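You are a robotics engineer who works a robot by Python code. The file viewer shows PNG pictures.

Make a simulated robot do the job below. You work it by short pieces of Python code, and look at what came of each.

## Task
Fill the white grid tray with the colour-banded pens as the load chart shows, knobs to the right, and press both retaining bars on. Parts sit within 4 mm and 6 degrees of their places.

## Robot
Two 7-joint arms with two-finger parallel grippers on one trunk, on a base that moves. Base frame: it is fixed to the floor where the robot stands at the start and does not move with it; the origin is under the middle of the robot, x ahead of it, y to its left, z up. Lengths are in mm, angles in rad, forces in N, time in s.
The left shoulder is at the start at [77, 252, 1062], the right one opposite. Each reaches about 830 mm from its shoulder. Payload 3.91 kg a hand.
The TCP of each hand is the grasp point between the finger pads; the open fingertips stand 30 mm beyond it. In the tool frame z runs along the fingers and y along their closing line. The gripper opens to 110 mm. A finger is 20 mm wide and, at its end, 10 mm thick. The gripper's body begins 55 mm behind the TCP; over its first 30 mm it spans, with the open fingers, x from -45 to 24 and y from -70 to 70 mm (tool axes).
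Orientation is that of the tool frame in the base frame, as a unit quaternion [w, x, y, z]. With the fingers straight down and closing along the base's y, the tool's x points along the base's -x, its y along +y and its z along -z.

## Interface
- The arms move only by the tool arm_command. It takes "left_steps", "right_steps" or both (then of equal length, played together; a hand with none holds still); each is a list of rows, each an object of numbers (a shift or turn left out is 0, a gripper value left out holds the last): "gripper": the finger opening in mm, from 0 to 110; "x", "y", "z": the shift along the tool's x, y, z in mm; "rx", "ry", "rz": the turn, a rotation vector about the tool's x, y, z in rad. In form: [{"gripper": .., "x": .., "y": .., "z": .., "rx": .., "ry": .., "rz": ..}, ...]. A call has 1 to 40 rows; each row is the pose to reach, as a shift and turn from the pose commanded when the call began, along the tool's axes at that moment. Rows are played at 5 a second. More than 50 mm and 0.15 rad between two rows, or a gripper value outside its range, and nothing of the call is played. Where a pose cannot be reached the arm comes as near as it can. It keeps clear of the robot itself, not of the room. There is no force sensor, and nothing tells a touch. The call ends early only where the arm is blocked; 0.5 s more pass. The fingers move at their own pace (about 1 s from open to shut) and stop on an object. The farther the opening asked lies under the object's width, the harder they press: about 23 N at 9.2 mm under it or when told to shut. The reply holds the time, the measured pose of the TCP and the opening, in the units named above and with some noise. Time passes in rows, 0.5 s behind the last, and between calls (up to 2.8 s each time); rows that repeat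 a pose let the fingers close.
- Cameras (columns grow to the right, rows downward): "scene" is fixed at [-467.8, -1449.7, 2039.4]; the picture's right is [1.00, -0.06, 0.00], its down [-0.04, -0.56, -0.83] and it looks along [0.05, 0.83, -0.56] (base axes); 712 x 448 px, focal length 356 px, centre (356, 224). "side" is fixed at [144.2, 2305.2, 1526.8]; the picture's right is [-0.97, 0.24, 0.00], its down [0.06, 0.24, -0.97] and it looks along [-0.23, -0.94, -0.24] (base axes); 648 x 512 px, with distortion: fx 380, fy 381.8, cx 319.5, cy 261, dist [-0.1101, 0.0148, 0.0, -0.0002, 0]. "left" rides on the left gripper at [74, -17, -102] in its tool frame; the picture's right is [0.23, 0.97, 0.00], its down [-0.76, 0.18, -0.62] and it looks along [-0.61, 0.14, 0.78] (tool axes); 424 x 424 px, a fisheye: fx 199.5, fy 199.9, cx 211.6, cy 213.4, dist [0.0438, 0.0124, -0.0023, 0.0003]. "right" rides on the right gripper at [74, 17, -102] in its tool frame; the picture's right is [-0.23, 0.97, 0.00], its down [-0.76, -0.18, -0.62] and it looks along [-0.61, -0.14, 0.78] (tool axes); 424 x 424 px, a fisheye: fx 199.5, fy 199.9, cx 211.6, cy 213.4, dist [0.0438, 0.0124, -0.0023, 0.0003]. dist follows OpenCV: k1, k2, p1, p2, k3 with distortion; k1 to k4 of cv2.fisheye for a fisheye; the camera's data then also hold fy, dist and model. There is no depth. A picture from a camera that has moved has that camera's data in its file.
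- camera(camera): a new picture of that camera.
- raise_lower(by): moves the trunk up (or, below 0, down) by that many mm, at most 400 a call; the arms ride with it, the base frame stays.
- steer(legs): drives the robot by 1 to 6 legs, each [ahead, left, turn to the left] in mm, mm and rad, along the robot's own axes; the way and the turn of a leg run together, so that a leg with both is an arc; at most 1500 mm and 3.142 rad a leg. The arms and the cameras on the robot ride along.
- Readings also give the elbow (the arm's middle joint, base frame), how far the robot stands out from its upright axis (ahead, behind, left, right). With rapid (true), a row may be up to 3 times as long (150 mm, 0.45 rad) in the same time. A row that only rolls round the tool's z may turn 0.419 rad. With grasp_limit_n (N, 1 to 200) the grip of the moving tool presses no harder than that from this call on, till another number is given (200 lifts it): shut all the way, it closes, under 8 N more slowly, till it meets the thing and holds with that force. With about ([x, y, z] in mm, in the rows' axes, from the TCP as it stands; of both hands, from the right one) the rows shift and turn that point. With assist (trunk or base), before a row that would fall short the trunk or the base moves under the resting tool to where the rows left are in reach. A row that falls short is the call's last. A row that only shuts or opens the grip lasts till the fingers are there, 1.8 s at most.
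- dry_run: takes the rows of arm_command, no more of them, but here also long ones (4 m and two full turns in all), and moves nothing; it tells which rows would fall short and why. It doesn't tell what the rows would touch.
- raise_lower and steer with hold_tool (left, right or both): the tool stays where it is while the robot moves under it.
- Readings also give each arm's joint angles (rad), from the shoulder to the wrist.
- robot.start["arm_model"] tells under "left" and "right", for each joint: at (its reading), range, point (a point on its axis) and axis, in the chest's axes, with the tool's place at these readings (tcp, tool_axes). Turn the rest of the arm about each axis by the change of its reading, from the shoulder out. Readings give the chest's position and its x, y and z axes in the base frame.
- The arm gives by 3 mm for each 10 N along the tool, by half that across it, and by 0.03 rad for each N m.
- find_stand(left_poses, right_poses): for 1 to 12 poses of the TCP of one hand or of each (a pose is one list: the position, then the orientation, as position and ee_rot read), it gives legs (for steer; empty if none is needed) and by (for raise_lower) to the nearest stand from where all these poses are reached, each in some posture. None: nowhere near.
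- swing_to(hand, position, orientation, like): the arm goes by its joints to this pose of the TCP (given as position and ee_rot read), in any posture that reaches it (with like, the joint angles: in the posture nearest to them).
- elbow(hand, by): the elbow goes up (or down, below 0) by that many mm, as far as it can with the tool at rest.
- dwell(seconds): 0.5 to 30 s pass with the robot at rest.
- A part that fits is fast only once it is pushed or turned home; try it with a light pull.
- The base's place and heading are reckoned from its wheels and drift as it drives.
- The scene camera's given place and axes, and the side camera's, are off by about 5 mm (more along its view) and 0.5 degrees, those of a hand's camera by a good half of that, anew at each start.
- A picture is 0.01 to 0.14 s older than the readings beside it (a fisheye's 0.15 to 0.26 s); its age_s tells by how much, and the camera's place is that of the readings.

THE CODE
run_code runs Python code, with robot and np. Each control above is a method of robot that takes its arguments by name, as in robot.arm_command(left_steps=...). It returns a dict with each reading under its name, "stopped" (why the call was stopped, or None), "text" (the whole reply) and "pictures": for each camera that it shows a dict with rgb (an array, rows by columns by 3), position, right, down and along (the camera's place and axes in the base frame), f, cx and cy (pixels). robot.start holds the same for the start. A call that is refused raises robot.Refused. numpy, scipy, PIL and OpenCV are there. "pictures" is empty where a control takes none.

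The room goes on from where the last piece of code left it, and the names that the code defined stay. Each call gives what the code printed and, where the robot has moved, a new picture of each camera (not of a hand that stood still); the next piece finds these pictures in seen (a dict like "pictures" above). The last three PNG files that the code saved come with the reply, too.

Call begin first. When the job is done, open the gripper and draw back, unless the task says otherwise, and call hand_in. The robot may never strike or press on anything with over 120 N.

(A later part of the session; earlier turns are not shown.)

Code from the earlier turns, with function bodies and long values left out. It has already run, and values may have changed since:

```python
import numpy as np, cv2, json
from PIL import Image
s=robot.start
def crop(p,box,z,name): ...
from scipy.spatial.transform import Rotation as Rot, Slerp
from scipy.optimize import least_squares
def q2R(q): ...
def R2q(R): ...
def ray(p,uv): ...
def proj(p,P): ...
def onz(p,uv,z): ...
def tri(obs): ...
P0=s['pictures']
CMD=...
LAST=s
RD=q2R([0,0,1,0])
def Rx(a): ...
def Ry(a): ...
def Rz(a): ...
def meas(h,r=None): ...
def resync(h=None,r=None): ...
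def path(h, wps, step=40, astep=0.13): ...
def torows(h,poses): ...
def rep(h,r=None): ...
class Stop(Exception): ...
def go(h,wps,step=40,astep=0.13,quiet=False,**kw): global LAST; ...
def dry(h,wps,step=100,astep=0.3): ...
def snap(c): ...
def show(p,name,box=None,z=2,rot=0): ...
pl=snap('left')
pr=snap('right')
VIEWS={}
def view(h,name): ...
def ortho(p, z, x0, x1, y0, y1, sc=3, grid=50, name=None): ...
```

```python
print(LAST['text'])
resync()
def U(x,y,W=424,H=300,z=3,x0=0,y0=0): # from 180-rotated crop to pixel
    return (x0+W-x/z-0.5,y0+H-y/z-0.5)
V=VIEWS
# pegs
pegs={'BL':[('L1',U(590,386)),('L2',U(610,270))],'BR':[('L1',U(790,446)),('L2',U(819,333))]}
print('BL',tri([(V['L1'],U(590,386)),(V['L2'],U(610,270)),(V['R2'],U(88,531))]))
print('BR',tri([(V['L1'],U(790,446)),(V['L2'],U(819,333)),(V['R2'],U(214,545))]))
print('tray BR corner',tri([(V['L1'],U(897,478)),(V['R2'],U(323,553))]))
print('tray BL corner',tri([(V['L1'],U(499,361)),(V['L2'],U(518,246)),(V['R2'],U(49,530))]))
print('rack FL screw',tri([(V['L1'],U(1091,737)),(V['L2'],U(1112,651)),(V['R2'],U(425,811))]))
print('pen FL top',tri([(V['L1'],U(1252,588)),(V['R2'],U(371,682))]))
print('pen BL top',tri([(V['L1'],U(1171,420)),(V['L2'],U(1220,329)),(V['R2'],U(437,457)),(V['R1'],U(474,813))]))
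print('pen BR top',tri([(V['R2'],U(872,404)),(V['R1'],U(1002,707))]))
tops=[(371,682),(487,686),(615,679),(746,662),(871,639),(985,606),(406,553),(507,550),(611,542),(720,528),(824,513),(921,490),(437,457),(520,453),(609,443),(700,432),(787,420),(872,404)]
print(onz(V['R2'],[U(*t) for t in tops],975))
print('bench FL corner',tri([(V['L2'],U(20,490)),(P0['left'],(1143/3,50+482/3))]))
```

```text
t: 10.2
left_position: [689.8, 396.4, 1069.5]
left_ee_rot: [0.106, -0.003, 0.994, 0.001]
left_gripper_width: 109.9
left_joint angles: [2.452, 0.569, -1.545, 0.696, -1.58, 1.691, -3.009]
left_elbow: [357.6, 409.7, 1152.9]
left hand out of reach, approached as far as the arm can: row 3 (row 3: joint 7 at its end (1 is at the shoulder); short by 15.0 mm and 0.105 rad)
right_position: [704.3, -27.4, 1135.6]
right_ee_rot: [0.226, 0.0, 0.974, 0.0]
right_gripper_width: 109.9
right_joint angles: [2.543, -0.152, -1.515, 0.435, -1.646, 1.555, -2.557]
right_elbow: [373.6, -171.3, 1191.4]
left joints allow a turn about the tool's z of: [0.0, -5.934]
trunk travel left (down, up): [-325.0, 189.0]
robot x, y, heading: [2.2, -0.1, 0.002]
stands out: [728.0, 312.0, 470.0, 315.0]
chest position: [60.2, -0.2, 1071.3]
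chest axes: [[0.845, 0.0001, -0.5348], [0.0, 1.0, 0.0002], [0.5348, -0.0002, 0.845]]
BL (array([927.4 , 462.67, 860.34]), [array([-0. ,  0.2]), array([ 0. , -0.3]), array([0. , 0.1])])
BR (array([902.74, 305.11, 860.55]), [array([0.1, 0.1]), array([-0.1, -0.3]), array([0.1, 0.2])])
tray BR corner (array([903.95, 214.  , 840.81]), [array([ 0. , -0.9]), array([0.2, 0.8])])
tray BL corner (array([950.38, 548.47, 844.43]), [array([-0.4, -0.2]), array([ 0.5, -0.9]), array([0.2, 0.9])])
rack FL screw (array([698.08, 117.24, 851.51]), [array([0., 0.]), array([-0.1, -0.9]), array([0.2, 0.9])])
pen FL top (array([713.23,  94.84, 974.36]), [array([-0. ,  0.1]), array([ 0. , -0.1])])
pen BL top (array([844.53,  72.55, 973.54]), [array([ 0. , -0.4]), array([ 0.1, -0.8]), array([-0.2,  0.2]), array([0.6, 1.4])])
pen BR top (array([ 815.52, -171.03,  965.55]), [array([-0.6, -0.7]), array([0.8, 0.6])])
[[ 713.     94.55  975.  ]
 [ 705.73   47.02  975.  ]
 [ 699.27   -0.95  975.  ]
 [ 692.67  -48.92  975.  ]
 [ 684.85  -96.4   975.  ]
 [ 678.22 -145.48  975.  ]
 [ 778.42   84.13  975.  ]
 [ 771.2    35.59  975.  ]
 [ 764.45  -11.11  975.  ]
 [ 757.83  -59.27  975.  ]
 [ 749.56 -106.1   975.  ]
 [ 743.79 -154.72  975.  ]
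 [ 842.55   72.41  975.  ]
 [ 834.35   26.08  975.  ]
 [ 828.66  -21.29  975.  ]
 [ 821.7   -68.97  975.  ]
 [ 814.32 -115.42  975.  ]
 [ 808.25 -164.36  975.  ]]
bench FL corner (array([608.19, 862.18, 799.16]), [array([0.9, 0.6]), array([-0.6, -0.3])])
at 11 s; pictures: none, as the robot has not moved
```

```python
AM=s['arm_model']
print(AM['right']['tool_axes'],s['chest axes'])
CH_R=np.array(s['chest axes']).T; CH_P=np.array(s['chest position'])
def fk(h,q,full=False):
    m=AM[h]; R=np.eye(3); t=np.zeros(3); pts=[];axs=[]
    for i in range(7):
        a=np.array(m['axis'][i]); a=a/np.linalg.norm(a); c=np.array(m['point'][i])
        pts.append(R@c+t); axs.append(R@a)
        th=q[i]-m['at'][i]
        K=np.array([[0,-a[2],a[1]],[a[2],0,-a[0]],[-a[1],a[0],0]])
        Ri=np.eye(3)+np.sin(th)*K+(1-np.cos(th))*K@K
        t=R@(c-Ri@c)+t; R=R@Ri
    p=R@np.array(m['tcp'])+t; Rt=R@np.array(m['tool_axes']).T
    if full: return p,Rt,np.array(pts),np.array(axs)
    return p,Rt
for h in ['left','right']:
    p,R=fk(h,LAST[h+'_joint angles']); cR=np.array(LAST['chest axes']).T; cP=np.array(LAST['chest position'])
    print(cR@p+cP,meas(h)[0],np.degrees(Rot.from_matrix(cR@R@meas(h)[1].T).as_rotvec()))
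def ik(h,p,R,q0,cP=None,cR=None,it=60,gain=0.15):
    cP=CH_P if cP is None else cP; cR=CH_R if cR is None else cR
    pt=cR.T@(p-cP); Rt=cR.T@R; q=np.array(q0,float); rg=np.array(AM[h]['range']); mid=rg.mean(1); half=(rg[:,1]-rg[:,0])/2
    for k in range(it):
        pp,RR,pts,axs=fk(h,q,True)
        e=np.r_[(pt-pp)/300,Rot.from_matrix(Rt@RR.T).as_rotvec()]
        J=np.vstack([np.cross(axs,pp-pts).T/300,axs.T])
        Jp=J.T@np.linalg.inv(J@J.T+1e-3*np.eye(6))
        z=-gain*((q-mid)/half)**5*(k<it-10)
        dq=Jp@e+(np.eye(7)-Jp@J)@z
        n=np.abs(dq).max()
        if n>0.3: dq*=0.3/n
        q=np.clip(q+dq,rg[:,0],rg[:,1])
    pp,RR,pts,axs=fk(h,q,True)
    err=np.linalg.norm(pt-pp)+300*np.linalg.norm(Rot.from_matrix(Rt@RR.T).as_rotvec())
    return q,err,np.min(np.minimum(q-rg[:,0],rg[:,1]-q)),(cR@pts.T).T+cP
def frame(z,x):
    z=np.array(z,float);z/=np.linalg.norm(z);x=np.array(x,float);x=x-z*(x@z);x/=np.linalg.norm(x)
    return np.c_[x,np.cross(z,x),z]
def rackR(th,az,cam): # bench frame; cam=+1: camera on tip side
    t=np.radians(th);a=np.radians(az)
    return frame([np.sin(t)*np.cos(a),np.sin(t)*np.sin(a),-np.cos(t)],[0,0,-cam])
def trayR(th,cam):
    t=np.radians(th)
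    return frame([0,np.cos(t),-np.sin(t)],[0,cam,0])
rackP=[np.array([u,v,900.]) for u in (691,823) for v in (201,-41)]
trayP=[np.array([u,v,845.]) for u in (552,820) for v in (438,598)]
for h,bvs in (('right',(300,420,550)),('left',(0,100,200))):
  for cam in (1,-1):
    for bv in bvs:
      base=np.array([200,bv,0]);th=65
      q=s[h+'_joint angles']; out=[]
      Rt=trayR(th,cam)
      for P in trayP:
          best=None
          for dq in (0,2,-2):
              q0=np.array(q);q0[6]=dq
              r=ik(h,P-22*Rt[:,2]-base,Rt,q0,it=40)
              if best is None or r[2]-r[1]/10>best[2]-best[1]/10: best=r
          out.append((round(best[2]-best[1]/10,2),round(best[0][6],1)))
      print(h,cam,bv,'tray',[(float(a),float(b)) for a,b in out])
      for az in (0,-45,-90):
        out=[];Rt=rackR(th,az,cam)
        for P in rackP:
          best=None
          for dq in (0,2,-2):
              q0=np.array(q);q0[6]=dq
              r=ik(h,P-22*Rt[:,2]-base,Rt,q0,it=40)
              if best is None or r[2]-r[1]/10>best[2]-best[1]/10: best=r
          out.append((round(best[2]-best[1]/10,2),round(best[0][6],1)))
        print('    rack az',az,[(float(a),float(b)) for a,b in out])
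```

```text
[[-0.8454, 0.0003, -0.5341], [0.0005, 1.0, -0.0002], [0.5341, -0.0004, -0.8454]] [[0.8457, 0.0, -0.5337], [0.0, 1.0, 0.0], [0.5337, 0.0, 0.8457]]
[ 690.51  397.24 1068.5 ] [ 689.8  396.4 1069.5] [ 0.02 -0.03 -0.04]
[ 705.36  -26.87 1133.41] [ 704.3  -27.4 1135.6] [0.04 0.1  0.12]
right 1 300 tray [(0.5, 0.3), (0.02, 0.2), (0.24, -0.7), (-17.74, -0.7)]
    rack az 0 [(0.08, -1.0), (-6.05, -1.7), (0.07, -1.3), (0.06, -2.0)]
    rack az -45 [(0.15, -0.4), (0.04, -0.8), (0.23, -0.8), (0.3, -1.1)]
    rack az -90 [(-0.14, -0.3), (0.03, -0.3), (-10.31, -1.2), (0.06, -0.8)]
right 1 420 tray [(0.26, 0.2), (0.38, 0.3), (0.62, -0.7), (0.01, -0.9)]
    rack az 0 [(-8.24, -1.4), (0.05, -1.9), (-1.2, -1.6), (0.26, -2.1)]
    rack az -45 [(0.13, -0.4), (-0.28, -1.3), (0.25, -0.9), (0.11, -1.3)]
    rack az -90 [(0.04, -0.3), (-0.18, -0.6), (-0.07, -0.8), (0.13, -0.9)]
right 1 550 tray [(0.08, -0.1), (0.32, 0.2), (0.66, -0.8), (0.54, -0.7)]
    rack az 0 [(-5.91, -1.7), (0.57, 2.2), (0.08, -2.0), (0.12, -2.9)]
    rack az -45 [(0.04, -0.9), (-0.65, -1.4), (0.29, -1.1), (0.07, -1.5)]
    rack az -90 [(0.03, -0.3), (0.03, -1.0), (0.07, -0.8), (0.3, -1.1)]
right -1 300 tray [(0.19, -2.8), (0.02, -2.9), (0.24, 2.4), (-23.34, 2.5)]
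    rack az 0 [(0.08, 2.1), (-6.02, 1.5), (0.04, 1.7), (0.08, 1.1)]
    rack az -45 [(0.09, 2.7), (-0.29, 2.2), (0.18, 2.3), (0.25, 2.0)]
    rack az -90 [(-0.02, 2.8), (0.01, 2.8), (-8.5, 2.0), (0.04, 2.4)]
right -1 420 tray [(0.09, -2.9), (0.18, -2.8), (0.56, 2.4), (0.01, 2.3)]
    rack az 0 [(-8.54, 1.7), (0.08, 1.2), (-1.69, 1.4), (0.28, 1.0)]
    rack az -45 [(0.03, 2.7), (-1.12, 1.8), (0.19, 2.2), (0.07, 1.8)]
    rack az -90 [(0.08, 2.9), (-0.48, 2.6), (-0.17, 2.4), (0.1, 2.2)]
right -1 550 tray [(-0.73, 3.0), (0.13, -2.9), (0.65, 2.3), (0.53, 2.5)]
    rack az 0 [(-5.91, 1.5), (0.57, 0.4), (0.09, 1.1), (0.94, 0.2)]
    rack az -45 [(-0.14, 2.2), (-0.66, 1.7), (0.23, 2.0), (0.04, 1.5)]
    rack az -90 [(-0.0, 2.8), (0.01, 2.1), (0.04, 2.3), (0.28, 2.0)]
left 1 0 tray [(0.12, 2.5), (0.4, 1.9), (0.36, 2.1), (0.5, 1.6)]
    rack az 0 [(-6.33, -1.3), (0.32, -0.8), (-0.69, -1.5), (0.29, -1.1)]
    rack az -45 [(0.15, -2.6), (0.04, -2.0), (0.33, -2.5), (0.28, -2.2)]
    rack az -90 [(0.7, 1.8), (0.66, 2.1), (0.8, 1.6), (0.8, 1.9)]
left 1 100 tray [(0.07, 2.9), (0.21, 2.3), (0.32, 2.3), (0.39, 1.9)]
    rack az 0 [(0.07, -1.0), (0.08, -0.9), (0.09, -1.3), (0.16, -1.2)]
    rack az -45 [(0.11, 2.8), (0.01, -1.7), (0.52, -2.5), (0.2, -2.1)]
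    rack az -90 [(0.61, 2.0), (0.66, 2.1), (1.0, 1.8), (0.55, 2.0)]
left 1 200 tray [(-1.97, -3.0), (0.09, 2.6), (0.31, 2.4), (0.34, 2.2)]
    rack az 0 [(0.31, -0.8), (-12.26, -1.2), (0.24, -1.2), (-14.1, -1.5)]
    rack az -45 [(0.09, -2.1), (0.07, -1.6), (0.33, -2.3), (0.23, -1.9)]
    rack az -90 [(0.62, 2.3), (0.43, 2.1), (0.89, 1.9), (0.2, 1.9)]
left -1 0 tray [(0.12, -0.7), (0.4, -1.2), (0.37, -1.1), (0.5, -1.5)]
    rack az 0 [(-6.68, 1.8), (0.26, 2.2), (-1.11, 1.6), (0.25, 1.9)]
    rack az -45 [(0.15, 0.5), (0.06, 0.9), (0.62, -0.0), (0.32, 0.7)]
    rack az -90 [(0.7, -1.3), (0.66, -0.6), (0.75, -1.4), (0.79, -1.1)]
left -1 100 tray [(0.07, -0.2), (0.21, -0.9), (0.33, -0.9), (0.4, -1.2)]
    rack az 0 [(0.07, 2.1), (0.12, 2.1), (0.06, 1.8), (0.18, 1.9)]
    rack az -45 [(0.11, 0.7), (0.0, 1.3), (0.59, 0.4), (0.21, 0.9)]
    rack az -90 [(0.61, -1.0), (0.77, -0.5), (0.93, -1.3), (0.53, -1.1)]
left -1 200 tray [(0.13, 0.1), (0.09, -0.5), (0.32, -0.7), (0.35, -1.0)]
    rack az 0 [(0.25, 2.2), (-11.76, 1.9), (0.2, 1.9), (-13.88, 1.7)]
    rack az -45 [(0.12, 0.9), (0.06, 1.5), (0.39, 0.6), (0.22, 1.1)]
    rack az -90 [(0.62, -0.7), (0.48, -0.4), (0.88, -1.2), (0.19, -1.2)]
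at 11 s; pictures: none, as the robot has not moved
```

```python
rackP=[np.array([u,v,917.]) for u in (691,823) for v in (201,-41)]
trayP=[np.array([u,v,845.]) for u in (552,820) for v in (418,578)]
h='left';cam=-1;th=80
for bu in (130,190,250):
  for bv in (0,60,120):
      base=np.array([bu,bv,0]); out=[]
      for Ps,Rt in ((trayP,trayR(th,cam)),(rackP,rackR(th,-90,cam))):
        for P in Ps:
          q0=np.array([2.2,0.7,-1.3,1.5,-1.1,1.2,-0.8])
          r=ik(h,P-25*Rt[:,2]-base,Rt,q0,it=70,gain=0.3)
          out.append((round(float(r[2]-r[1]/10),2),int(r[3][3][2])))
      print(bu,bv,out)
base=np.array([190,60,0])
for Ps,Rt in ((trayP,trayR(th,cam)),(rackP,rackR(th,-90,cam))):
    for P in Ps:
        r=ik(h,P-25*Rt[:,2]-base,Rt,q0,it=70,gain=0.3); print(P,r[0],r[3][3]+base,r[3][5]+base)
```

```text
130 0 [(0.3, 1053), (0.4, 1057), (0.45, 1065), (-4.07, 1061), (0.82, 953), (0.9, 914), (-0.08, 1006), (0.52, 975)]
130 60 [(0.3, 1060), (0.35, 1054), (0.43, 1068), (-1.22, 1060), (0.95, 939), (0.76, 915), (0.51, 984), (0.32, 993)]
130 120 [(0.31, 1071), (0.32, 1052), (0.43, 1071), (0.46, 1062), (0.95, 927), (0.62, 921), (0.61, 974), (-1.75, 984)]
190 0 [(0.19, 1054), (0.54, 1111), (0.42, 1070), (0.48, 1062), (0.8, 959), (0.71, 910), (0.65, 964), (0.74, 934)]
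190 60 [(0.13, 1054), (0.39, 1091), (0.42, 1075), (0.45, 1065), (0.73, 942), (0.77, 910), (0.78, 951), (0.61, 939)]
190 120 [(0.1, 1065), (0.26, 1064), (0.42, 1079), (0.43, 1068), (0.68, 927), (0.71, 915), (0.88, 942), (0.46, 950)]
250 0 [(0.01, 1093), (0.39, 1169), (0.39, 1068), (0.43, 1059), (0.57, 981), (0.48, 914), (0.8, 953), (0.87, 916)]
250 60 [(-4.28, 1053), (0.22, 1165), (0.39, 1074), (0.41, 1061), (0.49, 956), (0.54, 915), (0.92, 940), (0.74, 917)]
250 120 [(-6.26, 1060), (0.08, 1140), (0.39, 1080), (0.39, 1065), (0.45, 935), (0.65, 920), (1.01, 928), (0.6, 924)]
[552. 418. 845.] [ 2.04  1.35 -1.48  2.39 -1.68  1.73 -0.54] [ 370.69  630.45 1054.28] [ 552.    380.64 1056.8 ]
[552. 578. 845.] [ 1.36  1.71 -0.89  2.13 -1.69  1.53 -1.11] [ 263.79  645.42 1091.96] [ 552.01  540.62 1056.79]
[820. 418. 845.] [ 2.2   0.71 -1.7   1.24 -1.65  1.59 -1.05] [ 539.07  507.16 1075.31] [ 820.02  380.62 1056.79]
[820. 578. 845.] [ 2.15  0.84 -1.64  0.94 -1.7   1.56 -1.47] [ 511.45  541.2  1065.06] [ 820.04  540.61 1056.79]
[691. 201. 917.] [ 1.42  1.   -0.94  1.79 -0.63  0.94 -1.35] [430.99 578.74 942.68] [691.03 412.8  954.38]
[691. -41. 917.] [ 1.59  0.46 -1.18  1.74 -1.15  0.56 -0.88] [538.83 435.71 910.18] [691.01 170.8  954.37]
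[823. 201. 917.] [ 1.68  0.65 -1.04  1.12 -0.63  1.23 -1.46] [525.43 494.76 951.98] [823.04 412.8  954.39]
[823. -41. 917.] [ 1.71  0.21 -1.1   1.06 -0.85  0.89 -1.29] [575.67 354.86 939.28] [823.03 170.8  954.38]
at 11 s; pictures: none, as the robot has not moved
```

```python
def go(h,wps,step=40,astep=0.13,quiet=False,**kw):
    global LAST
    poses=path(h,wps,step,astep)
    while poses:
        ch,poses=poses[:40],poses[40:]
        r=robot.arm_command(**{h+'_steps':torows(h,ch)},**kw); LAST=r
        CMD[h]=[ch[-1][0],ch[-1][1]]
        t=r['text']
        if r['stopped'] or 'out of reach' in t or 'short by' in t or 'blocked' in t:
            rep(h); print(t); resync(h); raise Stop(str(r['stopped']))
    if not quiet: rep(h)
    return r
go('right',[([600,-100,1170],Ry(-25)@RD),([380,-330,1120],Ry(-10)@RD)])
go('left',[([480,300,1130],RD)])
LAST=robot.steer(legs=[[190,0,0],[0,0,-0.154]]); print(LAST['text']); resync()
```

```text
right pos [ 377.3 -332.  1119.7] err [-2.7 -2.  -0.3] rerr [-0.01  0.13  0.11] w 109.9 q [ 2.6   1.19 -1.26  2.1  -1.15  2.01 -2.12] elb [206.5, -554.1, 1137.6] stop None
left pos [ 479.7  304.3 1127.8] err [-0.3  4.3 -2.2] rerr [-0.   -0.23  0.  ] w 109.9 q [ 2.64  0.89 -1.48  1.64 -1.19  2.01 -2.29] elb [280.3, 492.6, 1175.7] stop None
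t: 18.6
left_position: [697.9, 225.3, 1127.9]
left_ee_rot: [0.0, 0.078, 0.997, 0.0]
left_gripper_width: 109.9
left_joint angles: [2.639, 0.888, -1.484, 1.642, -1.19, 2.012, -2.286]
left_elbow: [531.4, 442.1, 1178.9]
right_position: [497.3, -386.9, 1120.3]
right_ee_rot: [0.086, 0.076, 0.993, -0.007]
right_gripper_width: 109.9
right_joint angles: [2.635, 1.194, -1.29, 2.098, -1.141, 2.0, -2.126]
right_elbow: [290.8, -575.9, 1143.5]
trunk travel left (down, up): [-325.0, 190.0]
robot x, y, heading: [173.8, -1.0, -0.155]
stands out: [533.0, 311.0, 562.0, 622.0]
chest position: [236.4, -10.3, 1072.2]
chest axes: [[0.8351, -0.1306, -0.5343], [0.1544, 0.988, -0.0002], [0.528, -0.0823, 0.8453]]
at 19 s; pictures: scene, right, left, side
```

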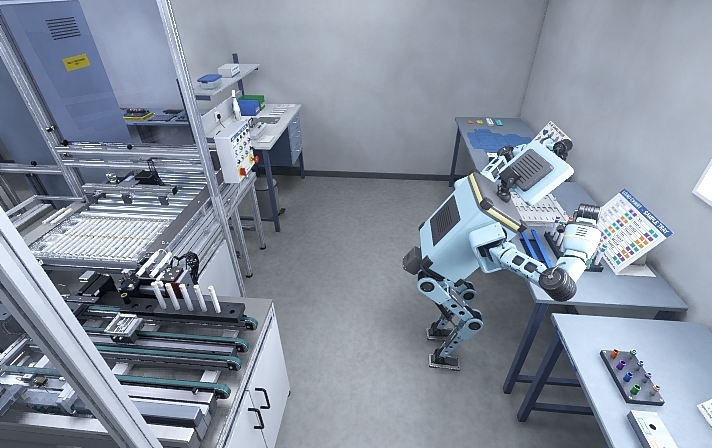

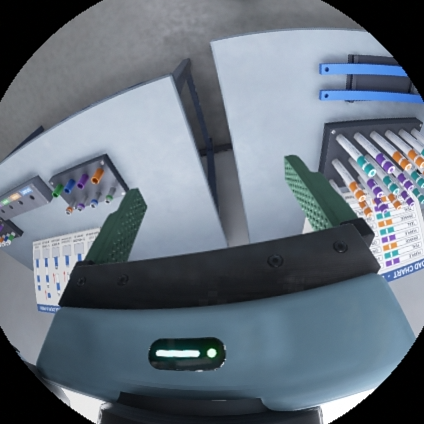

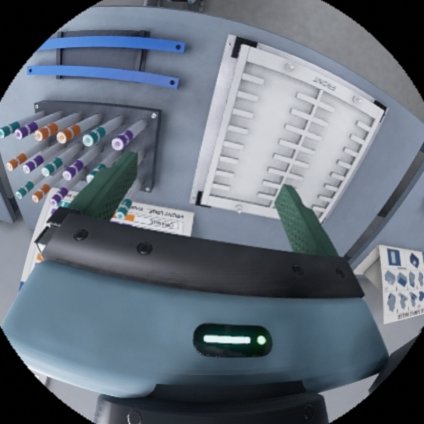

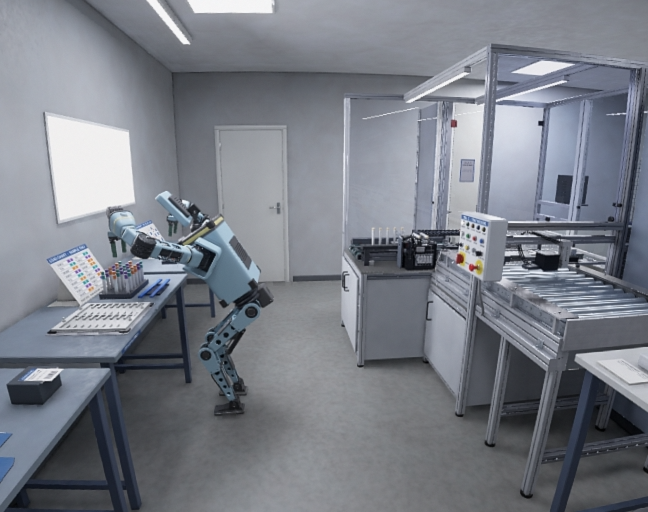

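```python
PSI=-8.8; RB=Rz(PSI)
def meas(h,r=None):
    r=r or LAST
    q=np.array(r[h+'_ee_rot'],float)
    return RB.T@np.array(r[h+'_position']),RB.T@q2R(q)
def toB(p):
    p=dict(p)
    for k in ('position','right','down','along'): p[k]=RB.T@np.array(p[k])
    return p
def view(h,name=None,wait=0.5):
    global LAST
    if wait: LAST=robot.dwell(seconds=wait)
    r=robot.camera(camera=h); p=toB(r['pictures'][h]); p['hand']=h
    if h in('left','right'): p['tcp']=meas(h); p['w']=LAST[h+'_gripper_width']; p['q']=LAST[h+'_joint angles']
    if name: VIEWS[name]=p
    return p
for i in range(4):
    p=view('left'); P,R=p['tcp']
    print(P,LAST['left_ee_rot'],p['position'],R.T@(p['position']-P),np.round(R.T@p['along'],4).tolist())
resync()
dry('left',[([686,500,1050],trayR(90,-1))])
go('left',[([686,500,1050],trayR(90,-1))])
view('left','T1')
go('left',[([686,500,960],trayR(90,-1))])
view('left','T2')
show(VIEWS['T1'],'a.png',(0,0,424,300),3); show(VIEWS['T2'],'b.png',(0,0,424,300),3)
```

```text
[ 654.98  328.98 1128.1 ] [0.0, 0.078, 0.997, 0.0] [ 582.26  313.06 1231.9 ] [  72.68  -16.1  -103.8 ] [-0.6076, 0.1412, 0.7815]
[ 654.88  328.96 1128.1 ] [0.0, 0.078, 0.997, 0.0] [ 582.26  313.06 1231.9 ] [  72.58  -16.08 -103.8 ] [-0.6075, 0.1411, 0.7816]
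[ 654.88  328.96 1128.1 ] [0.0, 0.078, 0.997, 0.0] [ 582.26  313.06 1231.9 ] [  72.58  -16.08 -103.8 ] [-0.6076, 0.1412, 0.7816]
[ 654.88  328.96 1128.1 ] [0.0, 0.078, 0.997, 0.0] [ 582.26  313.06 1231.9 ] [  72.58  -16.08 -103.8 ] [-0.6076, 0.1412, 0.7815]
every row is in reach
left pos [ 685.09  499.89 1049.3 ] err [-0.91 -0.11 -0.7 ] rerr [-0.17  0.15 -0.12] w 109.9 q [ 2.58  1.13 -1.65  1.45 -1.42  1.92 -1.23] elb [487.6, 496.3, 1130.8] stop None
left pos [684.35 497.45 959.6 ] err [-1.65 -2.55 -0.4 ] rerr [-0.09  0.07 -0.12] w 109.9 q [ 2.47  1.21 -1.74  1.58 -1.45  1.71 -1.21] elb [472.3, 513.6, 1103.0] stop None
at 26 s; pictures: scene, left, side, a.png, b.png
```

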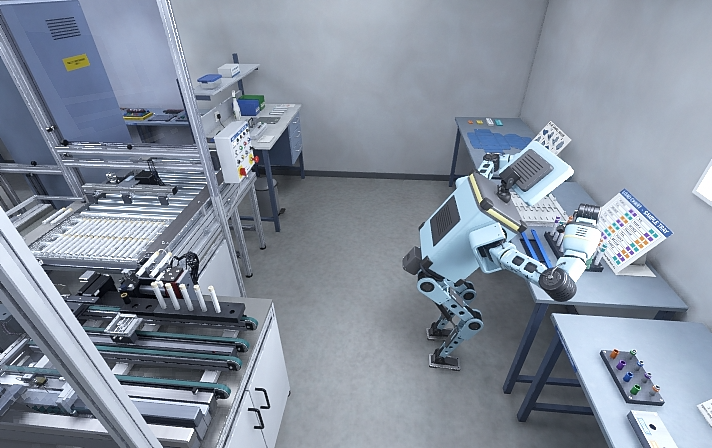

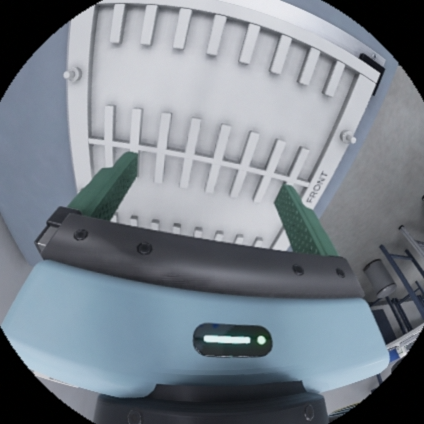

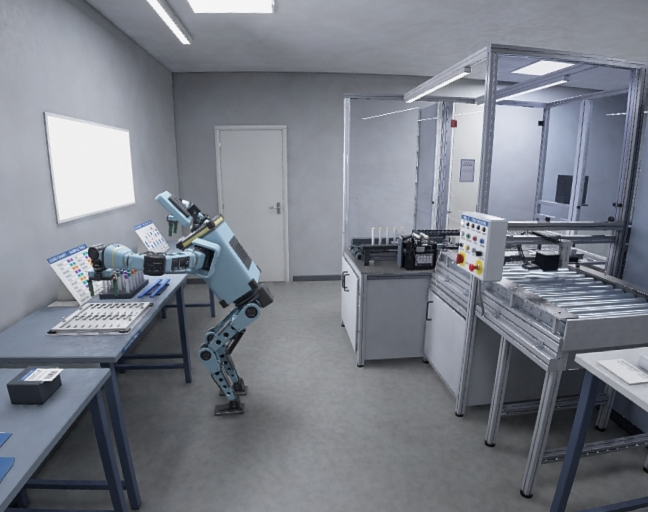

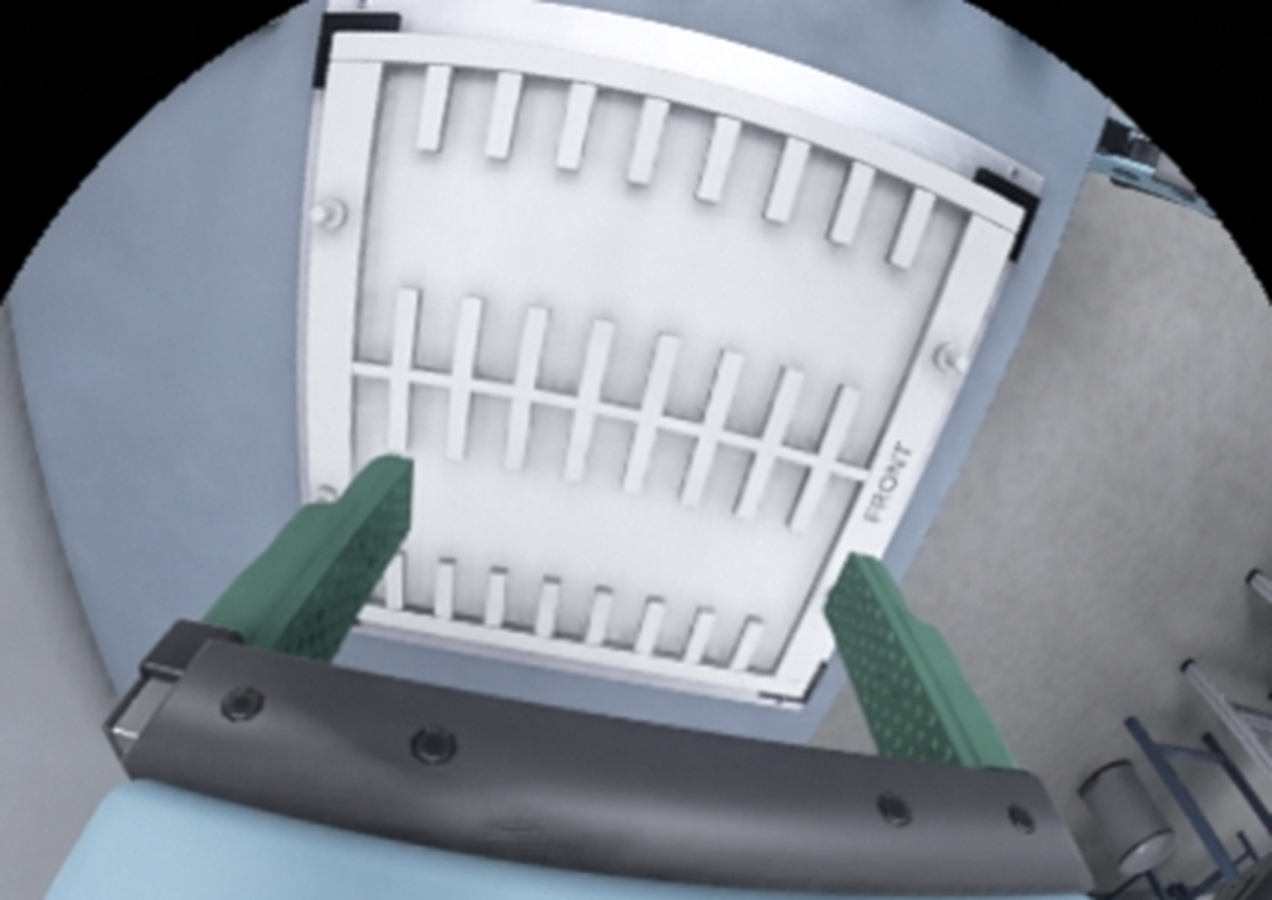

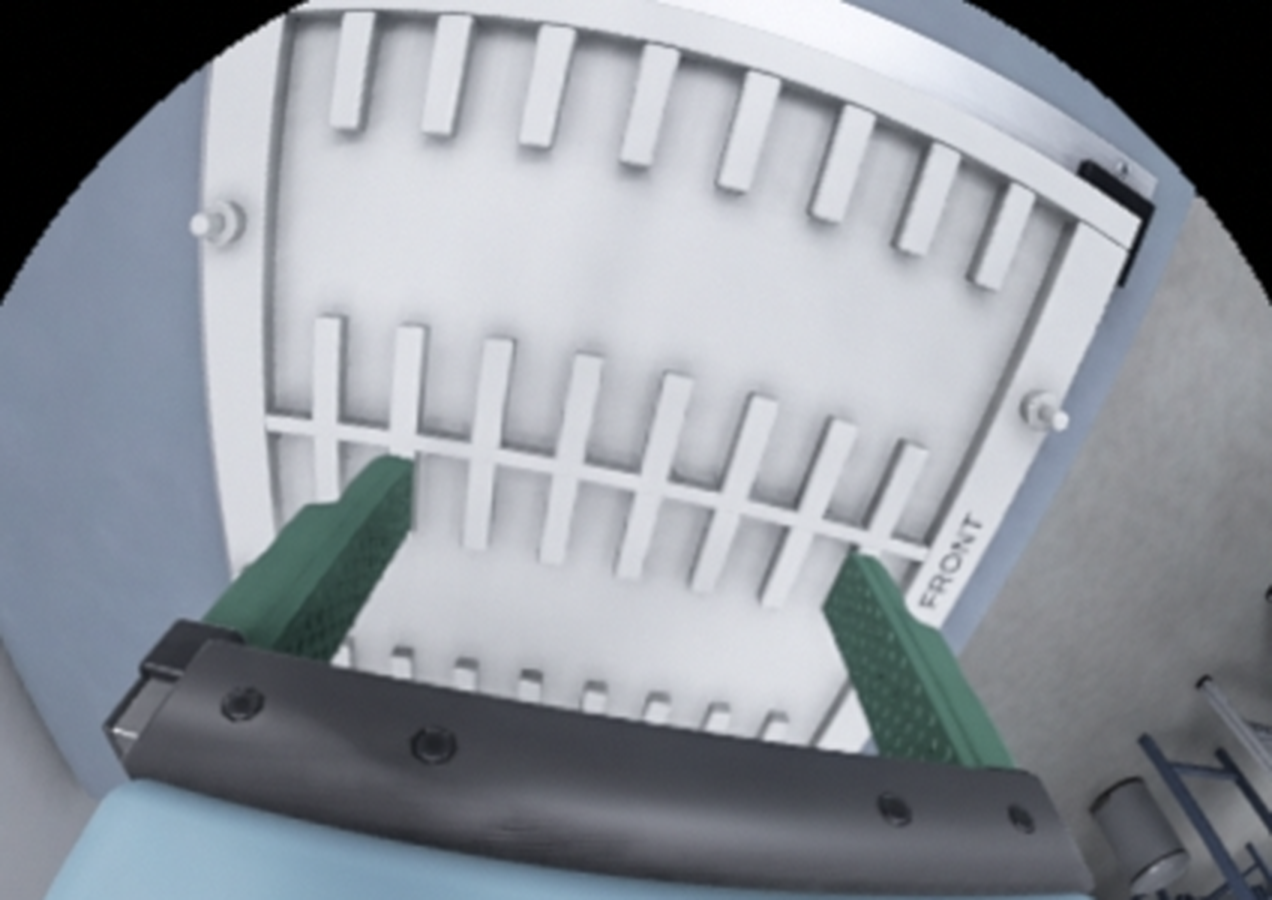

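```python
def camoff(p):
    P,R=p['tcp']; return R.T@(p['position']-P)
def shot(h,name,P,R):
    go(h,[(P,R)],quiet=True); p=view(h,name,wait=1.0); print(name,'err',p['tcp'][0]-CMD[h][0],np.degrees(Rot.from_matrix(p['tcp'][1]@CMD[h][1].T).as_rotvec()),'camoff',camoff(p),np.array(p['q'])); return p
for n in ('T1','T2'): print(camoff(VIEWS[n]))
shot('left','T3',[686,650,960],trayR(90,-1))
shot('left','T4',[600,560,930],trayR(80,-1))
shot('left','T5',[780,560,930],trayR(80,-1))
shot('left','T6',[720,500,980],Rz(40)@RD)
shot('left','T7',[640,560,980],Rz(140)@RD)
shot('left','T8',[686,480,980],trayR(115,-1))
def mosaic(names,name,box=(0,0,424,280),z=1.6,nc=2):
    ims=[Image.fromarray(VIEWS[n]['rgb'] if isinstance(n,str) else n['rgb']).crop(box) for n in names]
    ims=[i.resize((int(i.width*z),int(i.height*z)),Image.LANCZOS) for i in ims]
    w,h=ims[0].size; M=Image.new('RGB',(w*nc,h*((len(ims)+nc-1)//nc)))
    for k,i in enumerate(ims): M.paste(i,((k%nc)*w,(k//nc)*h))
    M.save(name)
mosaic(['T3','T4','T5','T6','T7','T8'],'a.png')
```

```text
[  73.17  -17.44 -103.49]
[  71.65  -18.11 -103.29]
T3 err [-0.4   2.16  0.3 ] [-0.09  0.07 -0.12] camoff [  72.83  -17.35 -103.21] [ 2.43  1.22 -1.72  1.08 -1.54  1.73 -1.71]
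T4 err [-5.02  2.95  1.4 ] [ 0.26 -0.02  0.  ] camoff [  72.98  -17.82 -102.33] [ 2.42  1.51 -1.7   1.87 -1.68  1.77 -1.23]
T5 err [-1.67  0.37 -3.6 ] [ 0.26 -0.02  0.  ] camoff [  71.86  -17.65 -102.43] [ 2.31  0.94 -1.73  1.04 -1.65  1.63 -1.47]
T6 err [-0.91 -0.11 -1.1 ] [ 0.09 -0.21  0.12] camoff [  73.66  -18.13 -104.06] [ 2.4   1.1  -1.65  1.41 -1.48  1.75 -2.13]
T7 err [-1.22 -0.19  0.2 ] [-0.14 -0.08 -0.13] camoff [  74.43  -19.09 -100.22] [ 2.4   1.37 -1.59  1.59 -1.51  1.81 -0.47]
T8 err [-1.27 -0.7  -0.2 ] [ 0.11 -0.09  0.1 ] camoff [  72.14  -17.58 -102.42] [ 2.25  1.25 -1.5   1.42 -1.13  1.67 -1.32]
at 43 s; pictures: scene, left, side, a.png
```

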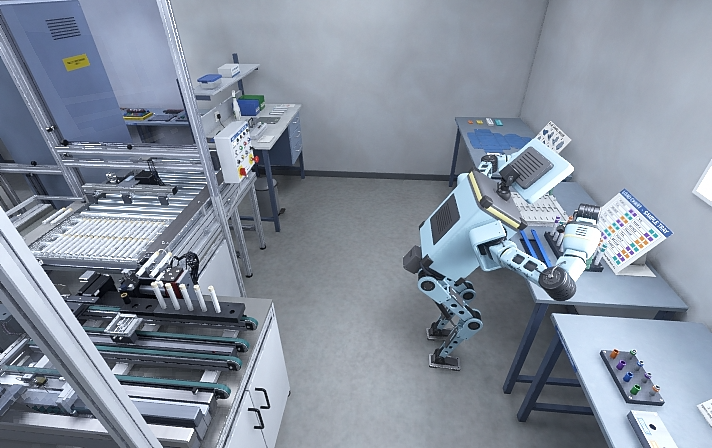

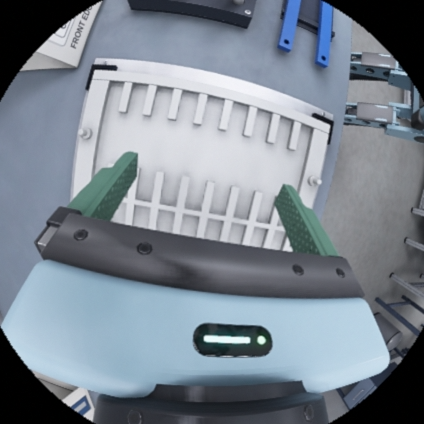

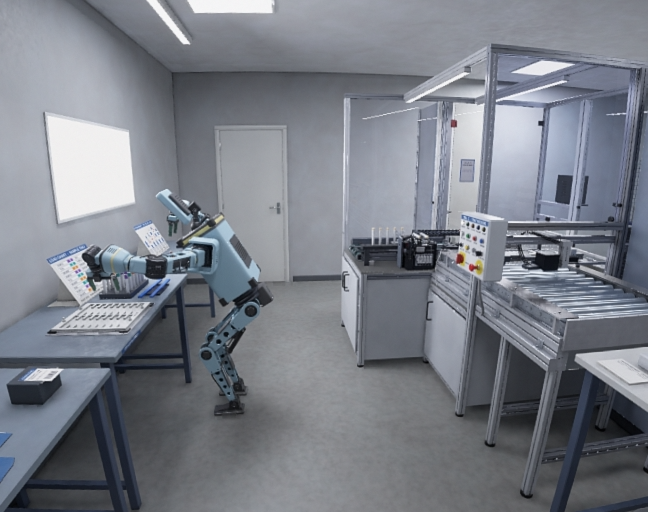

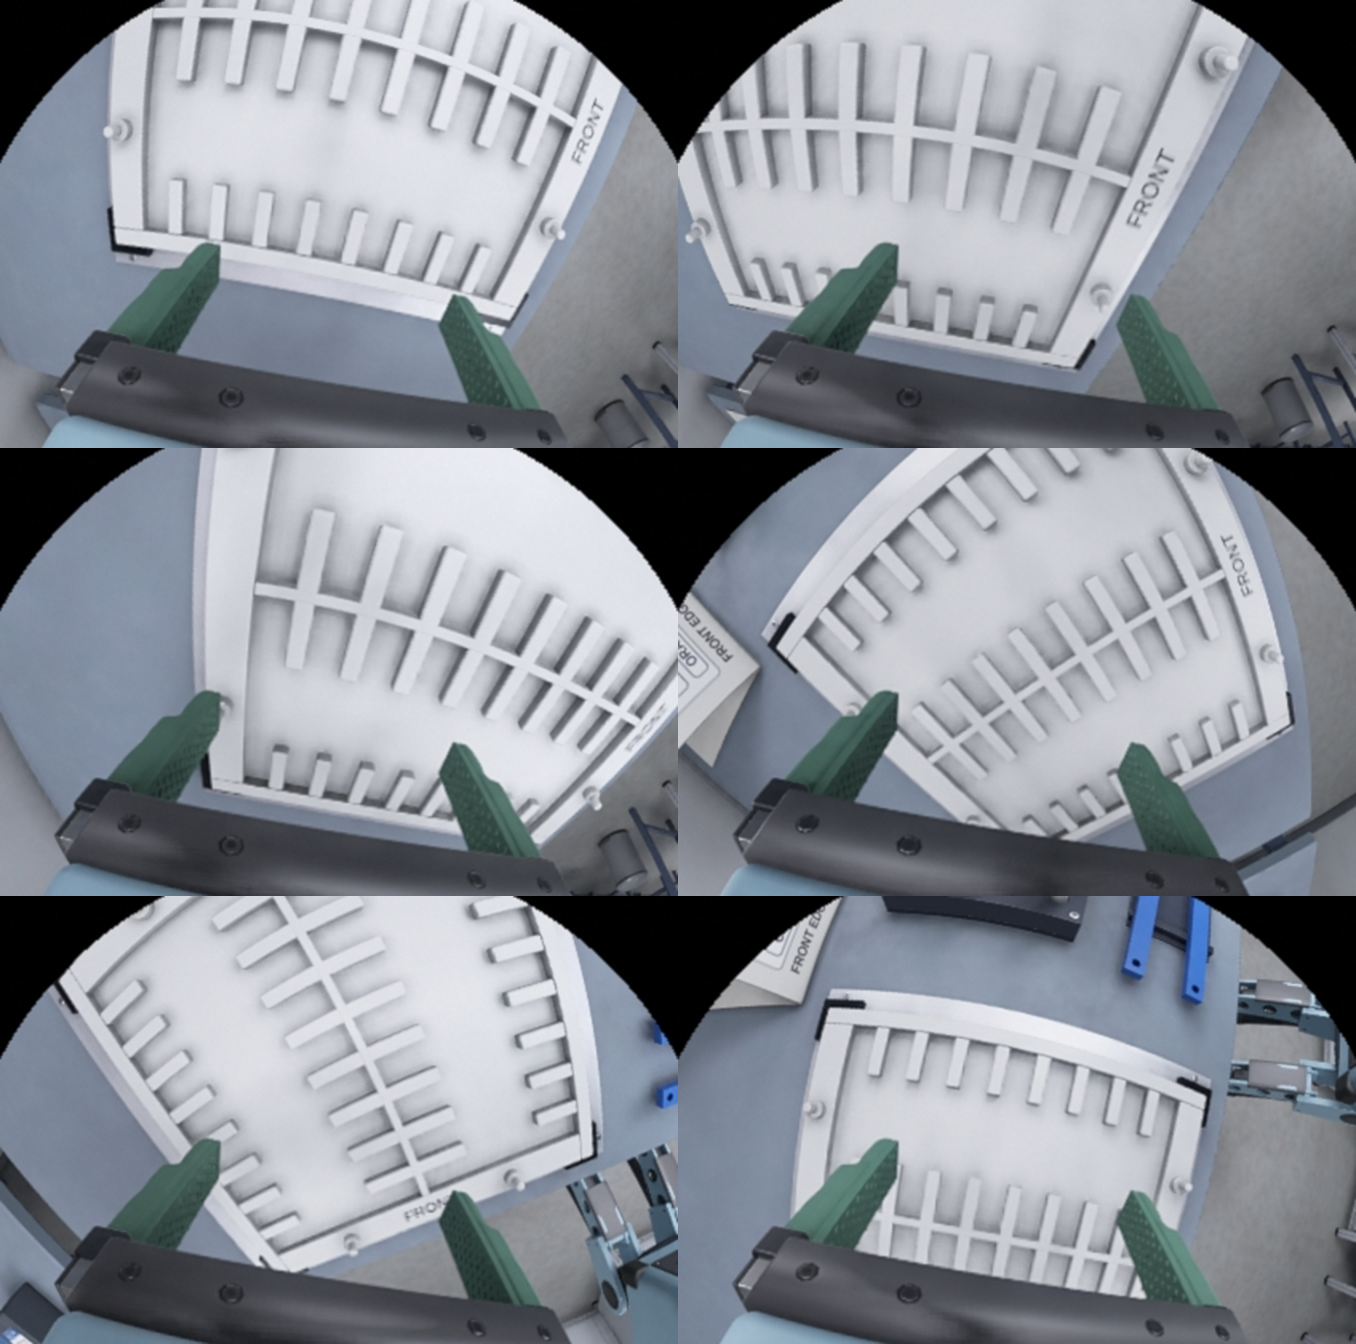

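```python
a=ortho(VIEWS['T2'],842,490,890,320,720,3,name='a.png')
b=ortho(VIEWS['T3'],842,490,890,320,720,3,name='b.png')
```

```text
at 43 s; pictures: a.png, b.png
```

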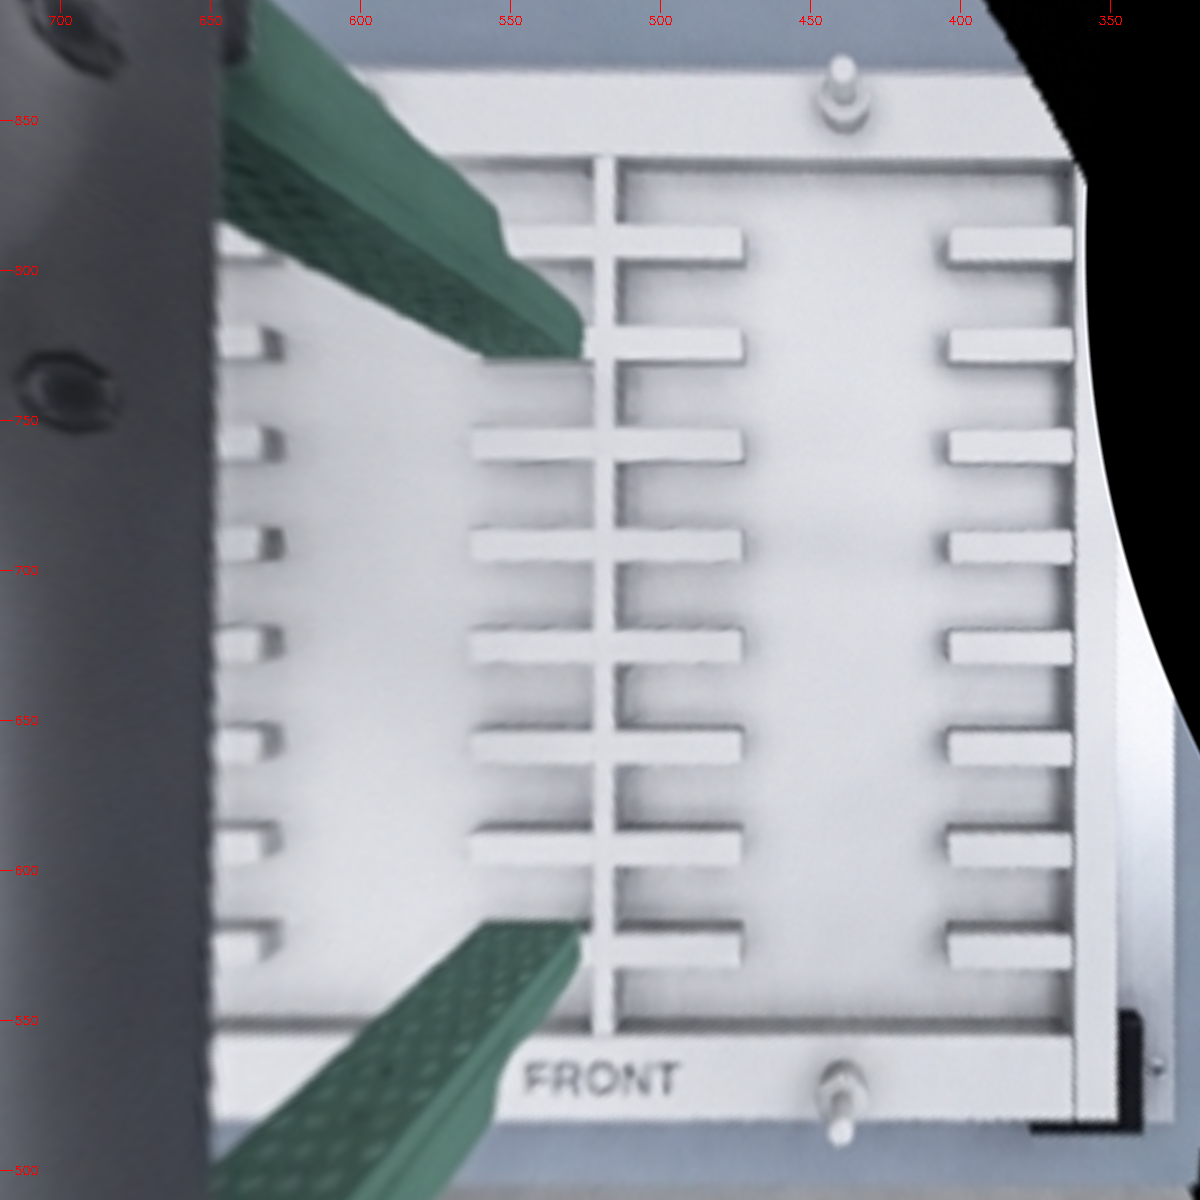

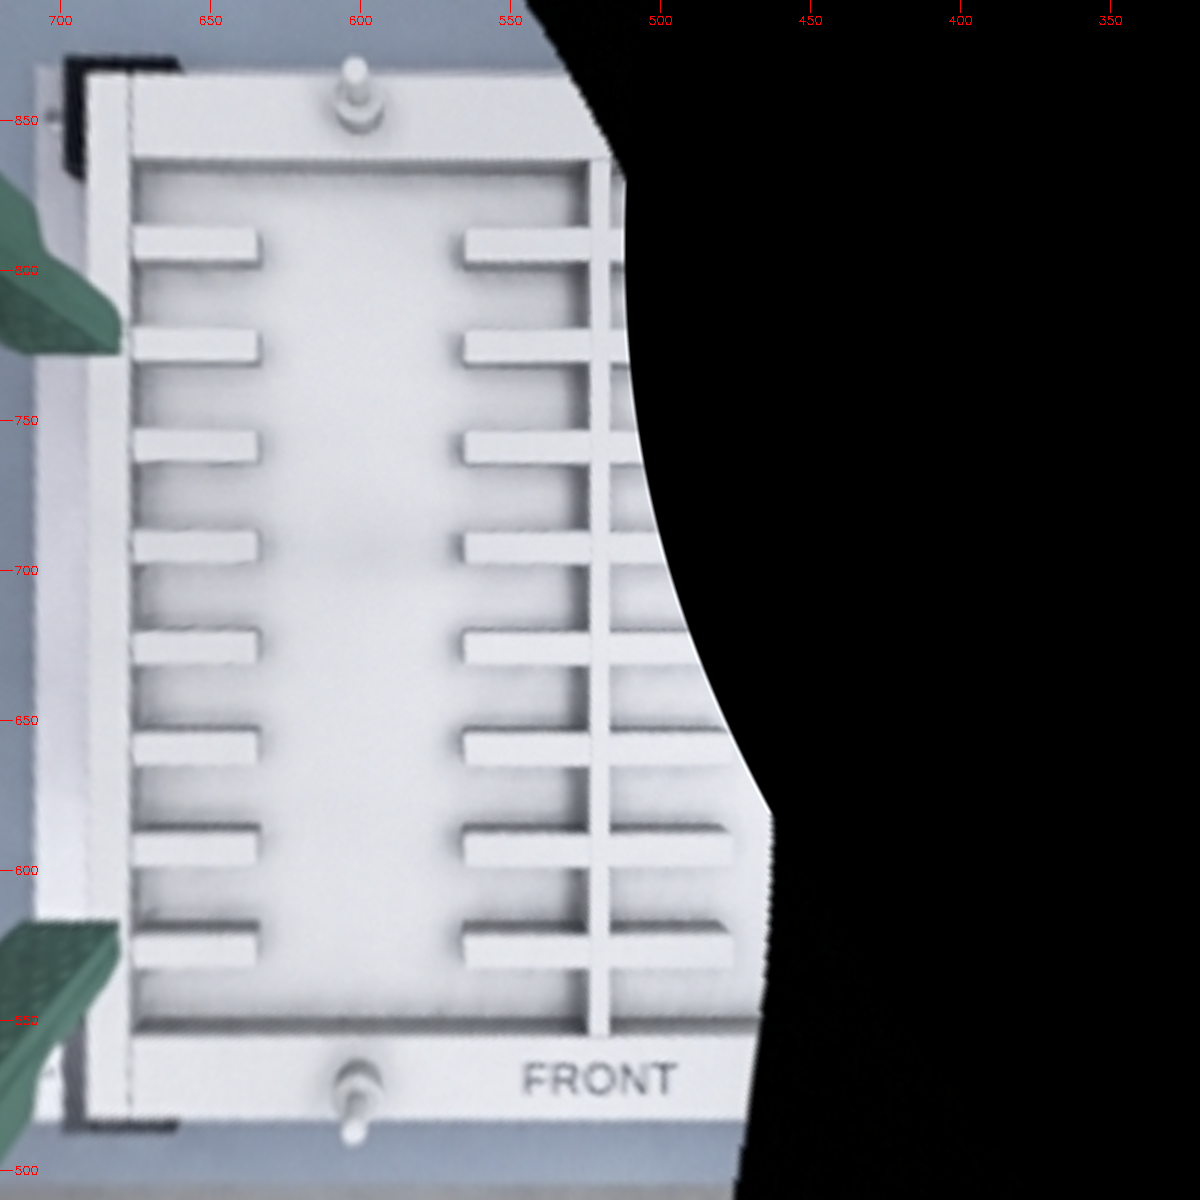

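```python
from scipy.ndimage import map_coordinates, gaussian_filter, gaussian_filter1d
NOM={'left':np.array([74,-17,-102.]),'right':np.array([74,17,-102.])}
def camR(p): return np.array([p['right'],p['down'],p['along']]).T
_rc={}
for h in ('left','right'):
    ps=[v for n,v in VIEWS.items() if v['hand']==h and n[0]=='T'] if h=='left' else [dict(P0['right'],tcp=(None,RD))]
    _rc[h]=Rot.from_matrix([v['tcp'][1].T@camR(v) for v in ps]).mean().as_matrix()
    print(h,_rc[h].T.round(4).tolist())
def tool_from_cam(p):
    R=camR(p)@_rc[p['hand']].T
    U_,_,V_=np.linalg.svd(R); R=U_@V_
    return p['position']-R@NOM[p['hand']],R
def corr(p,cal,d=None,use='cam'):
    # cal: 3 shift (tool) + 3 rot (tool, deg)
    h=p['hand']
    P,R=tool_from_cam(p)
    if use=='tcp': P=p['tcp'][0]
    if d is not None:
        P=P+d[:3]
        if len(d)>3: R=Rot.from_rotvec(np.radians(d[3:])).as_matrix()@R
    q=dict(p); q['position']=P+R@(NOM[h]+cal[:3]); C=R@Rot.from_rotvec(np.radians(cal[3:])).as_matrix()@_rc[h]
    q['right'],q['down'],q['along']=C.T; q['tool']=(P,R)
    return q
# tray model: params
TP=dict(u=691.,v=519.5,yaw=0.,z=842.,pitch=33.6,wd=11.5,a=45.,b=114.5,rib=3.3,L=146.,W=157.,Lo=174.5,Wo=171.,dzr=0.)
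def tray_edges(T):
    # returns points (tray frame), outward normals
    pts=[];ns=[]
    for k in range(8):
        uc=(k-3.5)*T['pitch']
        for sv in (1,-1):
            for su in (1,-1):
                for f in (0.3,0.55,0.8):
                    pts.append([uc+su*T['wd']/2,sv*(T['rib']+f*(T['a']-T['rib'])),0]);ns.append([su,0,0])
                    pts.append([uc+su*T['wd']/2,sv*(T['W']+f*(T['b']-T['W'])),0]);ns.append([su,0,0])
            pts.append([uc,sv*T['a'],0]);ns.append([0,sv,0])
            pts.append([uc,sv*T['b'],0]);ns.append([0,-sv,0])
    for k in range(9):
        uc=(k-4)*T['pitch']
        for sv in (1,-1):
            for o in (-4,4):
                pts.append([uc+o,sv*T['rib'],0]);ns.append([0,sv,0])
                pts.append([uc+o,sv*T['W'],T['dzr']]);ns.append([0,-sv,0])
    for su in (1,-1):
        for v in list(np.arange(15,150,10))+list(-np.arange(15,150,10)):
            pts.append([su*T['L'],v,T['dzr']]);ns.append([-su,0,0])
    Rr=Rz(T['yaw'])
    return np.array(pts)@Rr.T+[T['u'],T['v'],T['z']],np.array(ns,float)@Rr.T
def white_mask(p):
    im=p['rgb'].astype(float); g=im.mean(2)
    green=(im[...,1]-im[...,0]>18)&(im[...,1]-im[...,2]>3)
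    bad=green|(g<60)|(im.max(2)-im.min(2)>45)
    yy,xx=np.mgrid[:424,:424]
    bad|= yy>(205+ (xx-60)*0.15 if p['hand']=='left' else 222+(364-xx)*0.13-14)
    return ~cv2.dilate(bad.astype(np.uint8),np.ones((7,7),np.uint8)).astype(bool)
def find_edges(p,pts,ns,rng=3.5,mask=None,thr=5):
    g=gaussian_filter(p['rgb'].astype(float).mean(2),0.5)
    mask=white_mask(p) if mask is None else mask
    ts=np.arange(-rng,rng+.01,0.1)
    S=pts[:,None,:]+ns[:,None,:]*ts[None,:,None]
    uv=proj(p,S.reshape(-1,3)).reshape(len(pts),len(ts),2)
    ok=map_coordinates(mask.astype(float),[uv[...,1],uv[...,0]],order=0,cval=0).min(1)>0.5
    I=map_coordinates(g,[uv[...,1],uv[...,0]],order=3,mode='nearest')
    d=-np.gradient(gaussian_filter1d(I,2,axis=1,mode='nearest'),axis=1)*10
    k=d.argmax(1); ok&=(k>2)&(k<len(ts)-3)&(d.max(1)>thr)
    idx=np.where(ok)[0]
    return idx,uv[idx,k[idx]],d.max(1)[idx]
def edge_res(p,pts,ns,uv):
    a=proj(p,pts); tg=np.cross(ns,[0,0,1.]); t=proj(p,pts+tg)-a; t/=np.linalg.norm(t,axis=1)[:,None]
    n=np.c_[-t[:,1],t[:,0]]
    return ((uv-a)*n).sum(1)
names=['T%d'%i for i in range(1,9)]
keys=['u','v','yaw','z','pitch','wd','a','b','rib','L','W','dzr']
for use in ('cam','tcp'):
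    T=dict(TP); cal=np.zeros(6)
    for it in range(4):
        pts,ns=tray_edges(T); obs={n:find_edges(corr(VIEWS[n],cal,use=use),pts,ns,rng=3.5 if it<2 else 2.5,thr=8) for n in names}
        def f(x):
            T2=dict(T);T2.update(zip(keys,x[:len(keys)])); c=x[len(keys):]
            pts,ns=tray_edges(T2)
            return np.concatenate([edge_res(corr(VIEWS[n],c,use=use),pts[obs[n][0]],ns[obs[n][0]],obs[n][1]) for n in names]+[c[:3]/3,c[3:]/0.4])
        r=least_squares(f,np.r_[[T[k] for k in keys],cal],loss='soft_l1',f_scale=0.3)
        T.update(zip(keys,r.x[:len(keys)])); cal=r.x[len(keys):]
    print(use,{k:round(float(v),2) for k,v in T.items()},cal,'med',np.median(np.abs(r.fun)),len(r.fun))
    if use=='cam': Tc,calc=T,cal
```

```text
left [[0.2275, 0.9738, -0.0011], [-0.7624, 0.1775, -0.6223], [-0.6058, 0.1424, 0.7828]]
right [[-0.227, 0.9739, 0.0001], [-0.7605, -0.1772, -0.6247], [-0.6084, -0.1419, 0.7809]]
cam {'u': 689.38, 'v': 523.53, 'yaw': -0.01, 'z': 840.35, 'pitch': 34.06, 'wd': 10.76, 'a': 45.43, 'b': 115.97, 'rib': 3.35, 'L': 147.91, 'W': 158.53, 'Lo': 174.5, 'Wo': 171.0, 'dzr': 0.19} [-4.17  1.34 -1.4   0.07  0.05 -0.05] med 0.34249078694921564 1795
tcp {'u': 688.34, 'v': 521.64, 'yaw': -0.12, 'z': 840.59, 'pitch': 34.13, 'wd': 10.83, 'a': 45.53, 'b': 116.17, 'rib': 3.36, 'L': 147.86, 'W': 158.54, 'Lo': 174.5, 'Wo': 171.0, 'dzr': 0.63} [-3.78  1.3  -2.74  0.02  0.12 -0.  ] med 0.2689186365442559 1789
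at 43 s; pictures: none, as the robot has not moved
```

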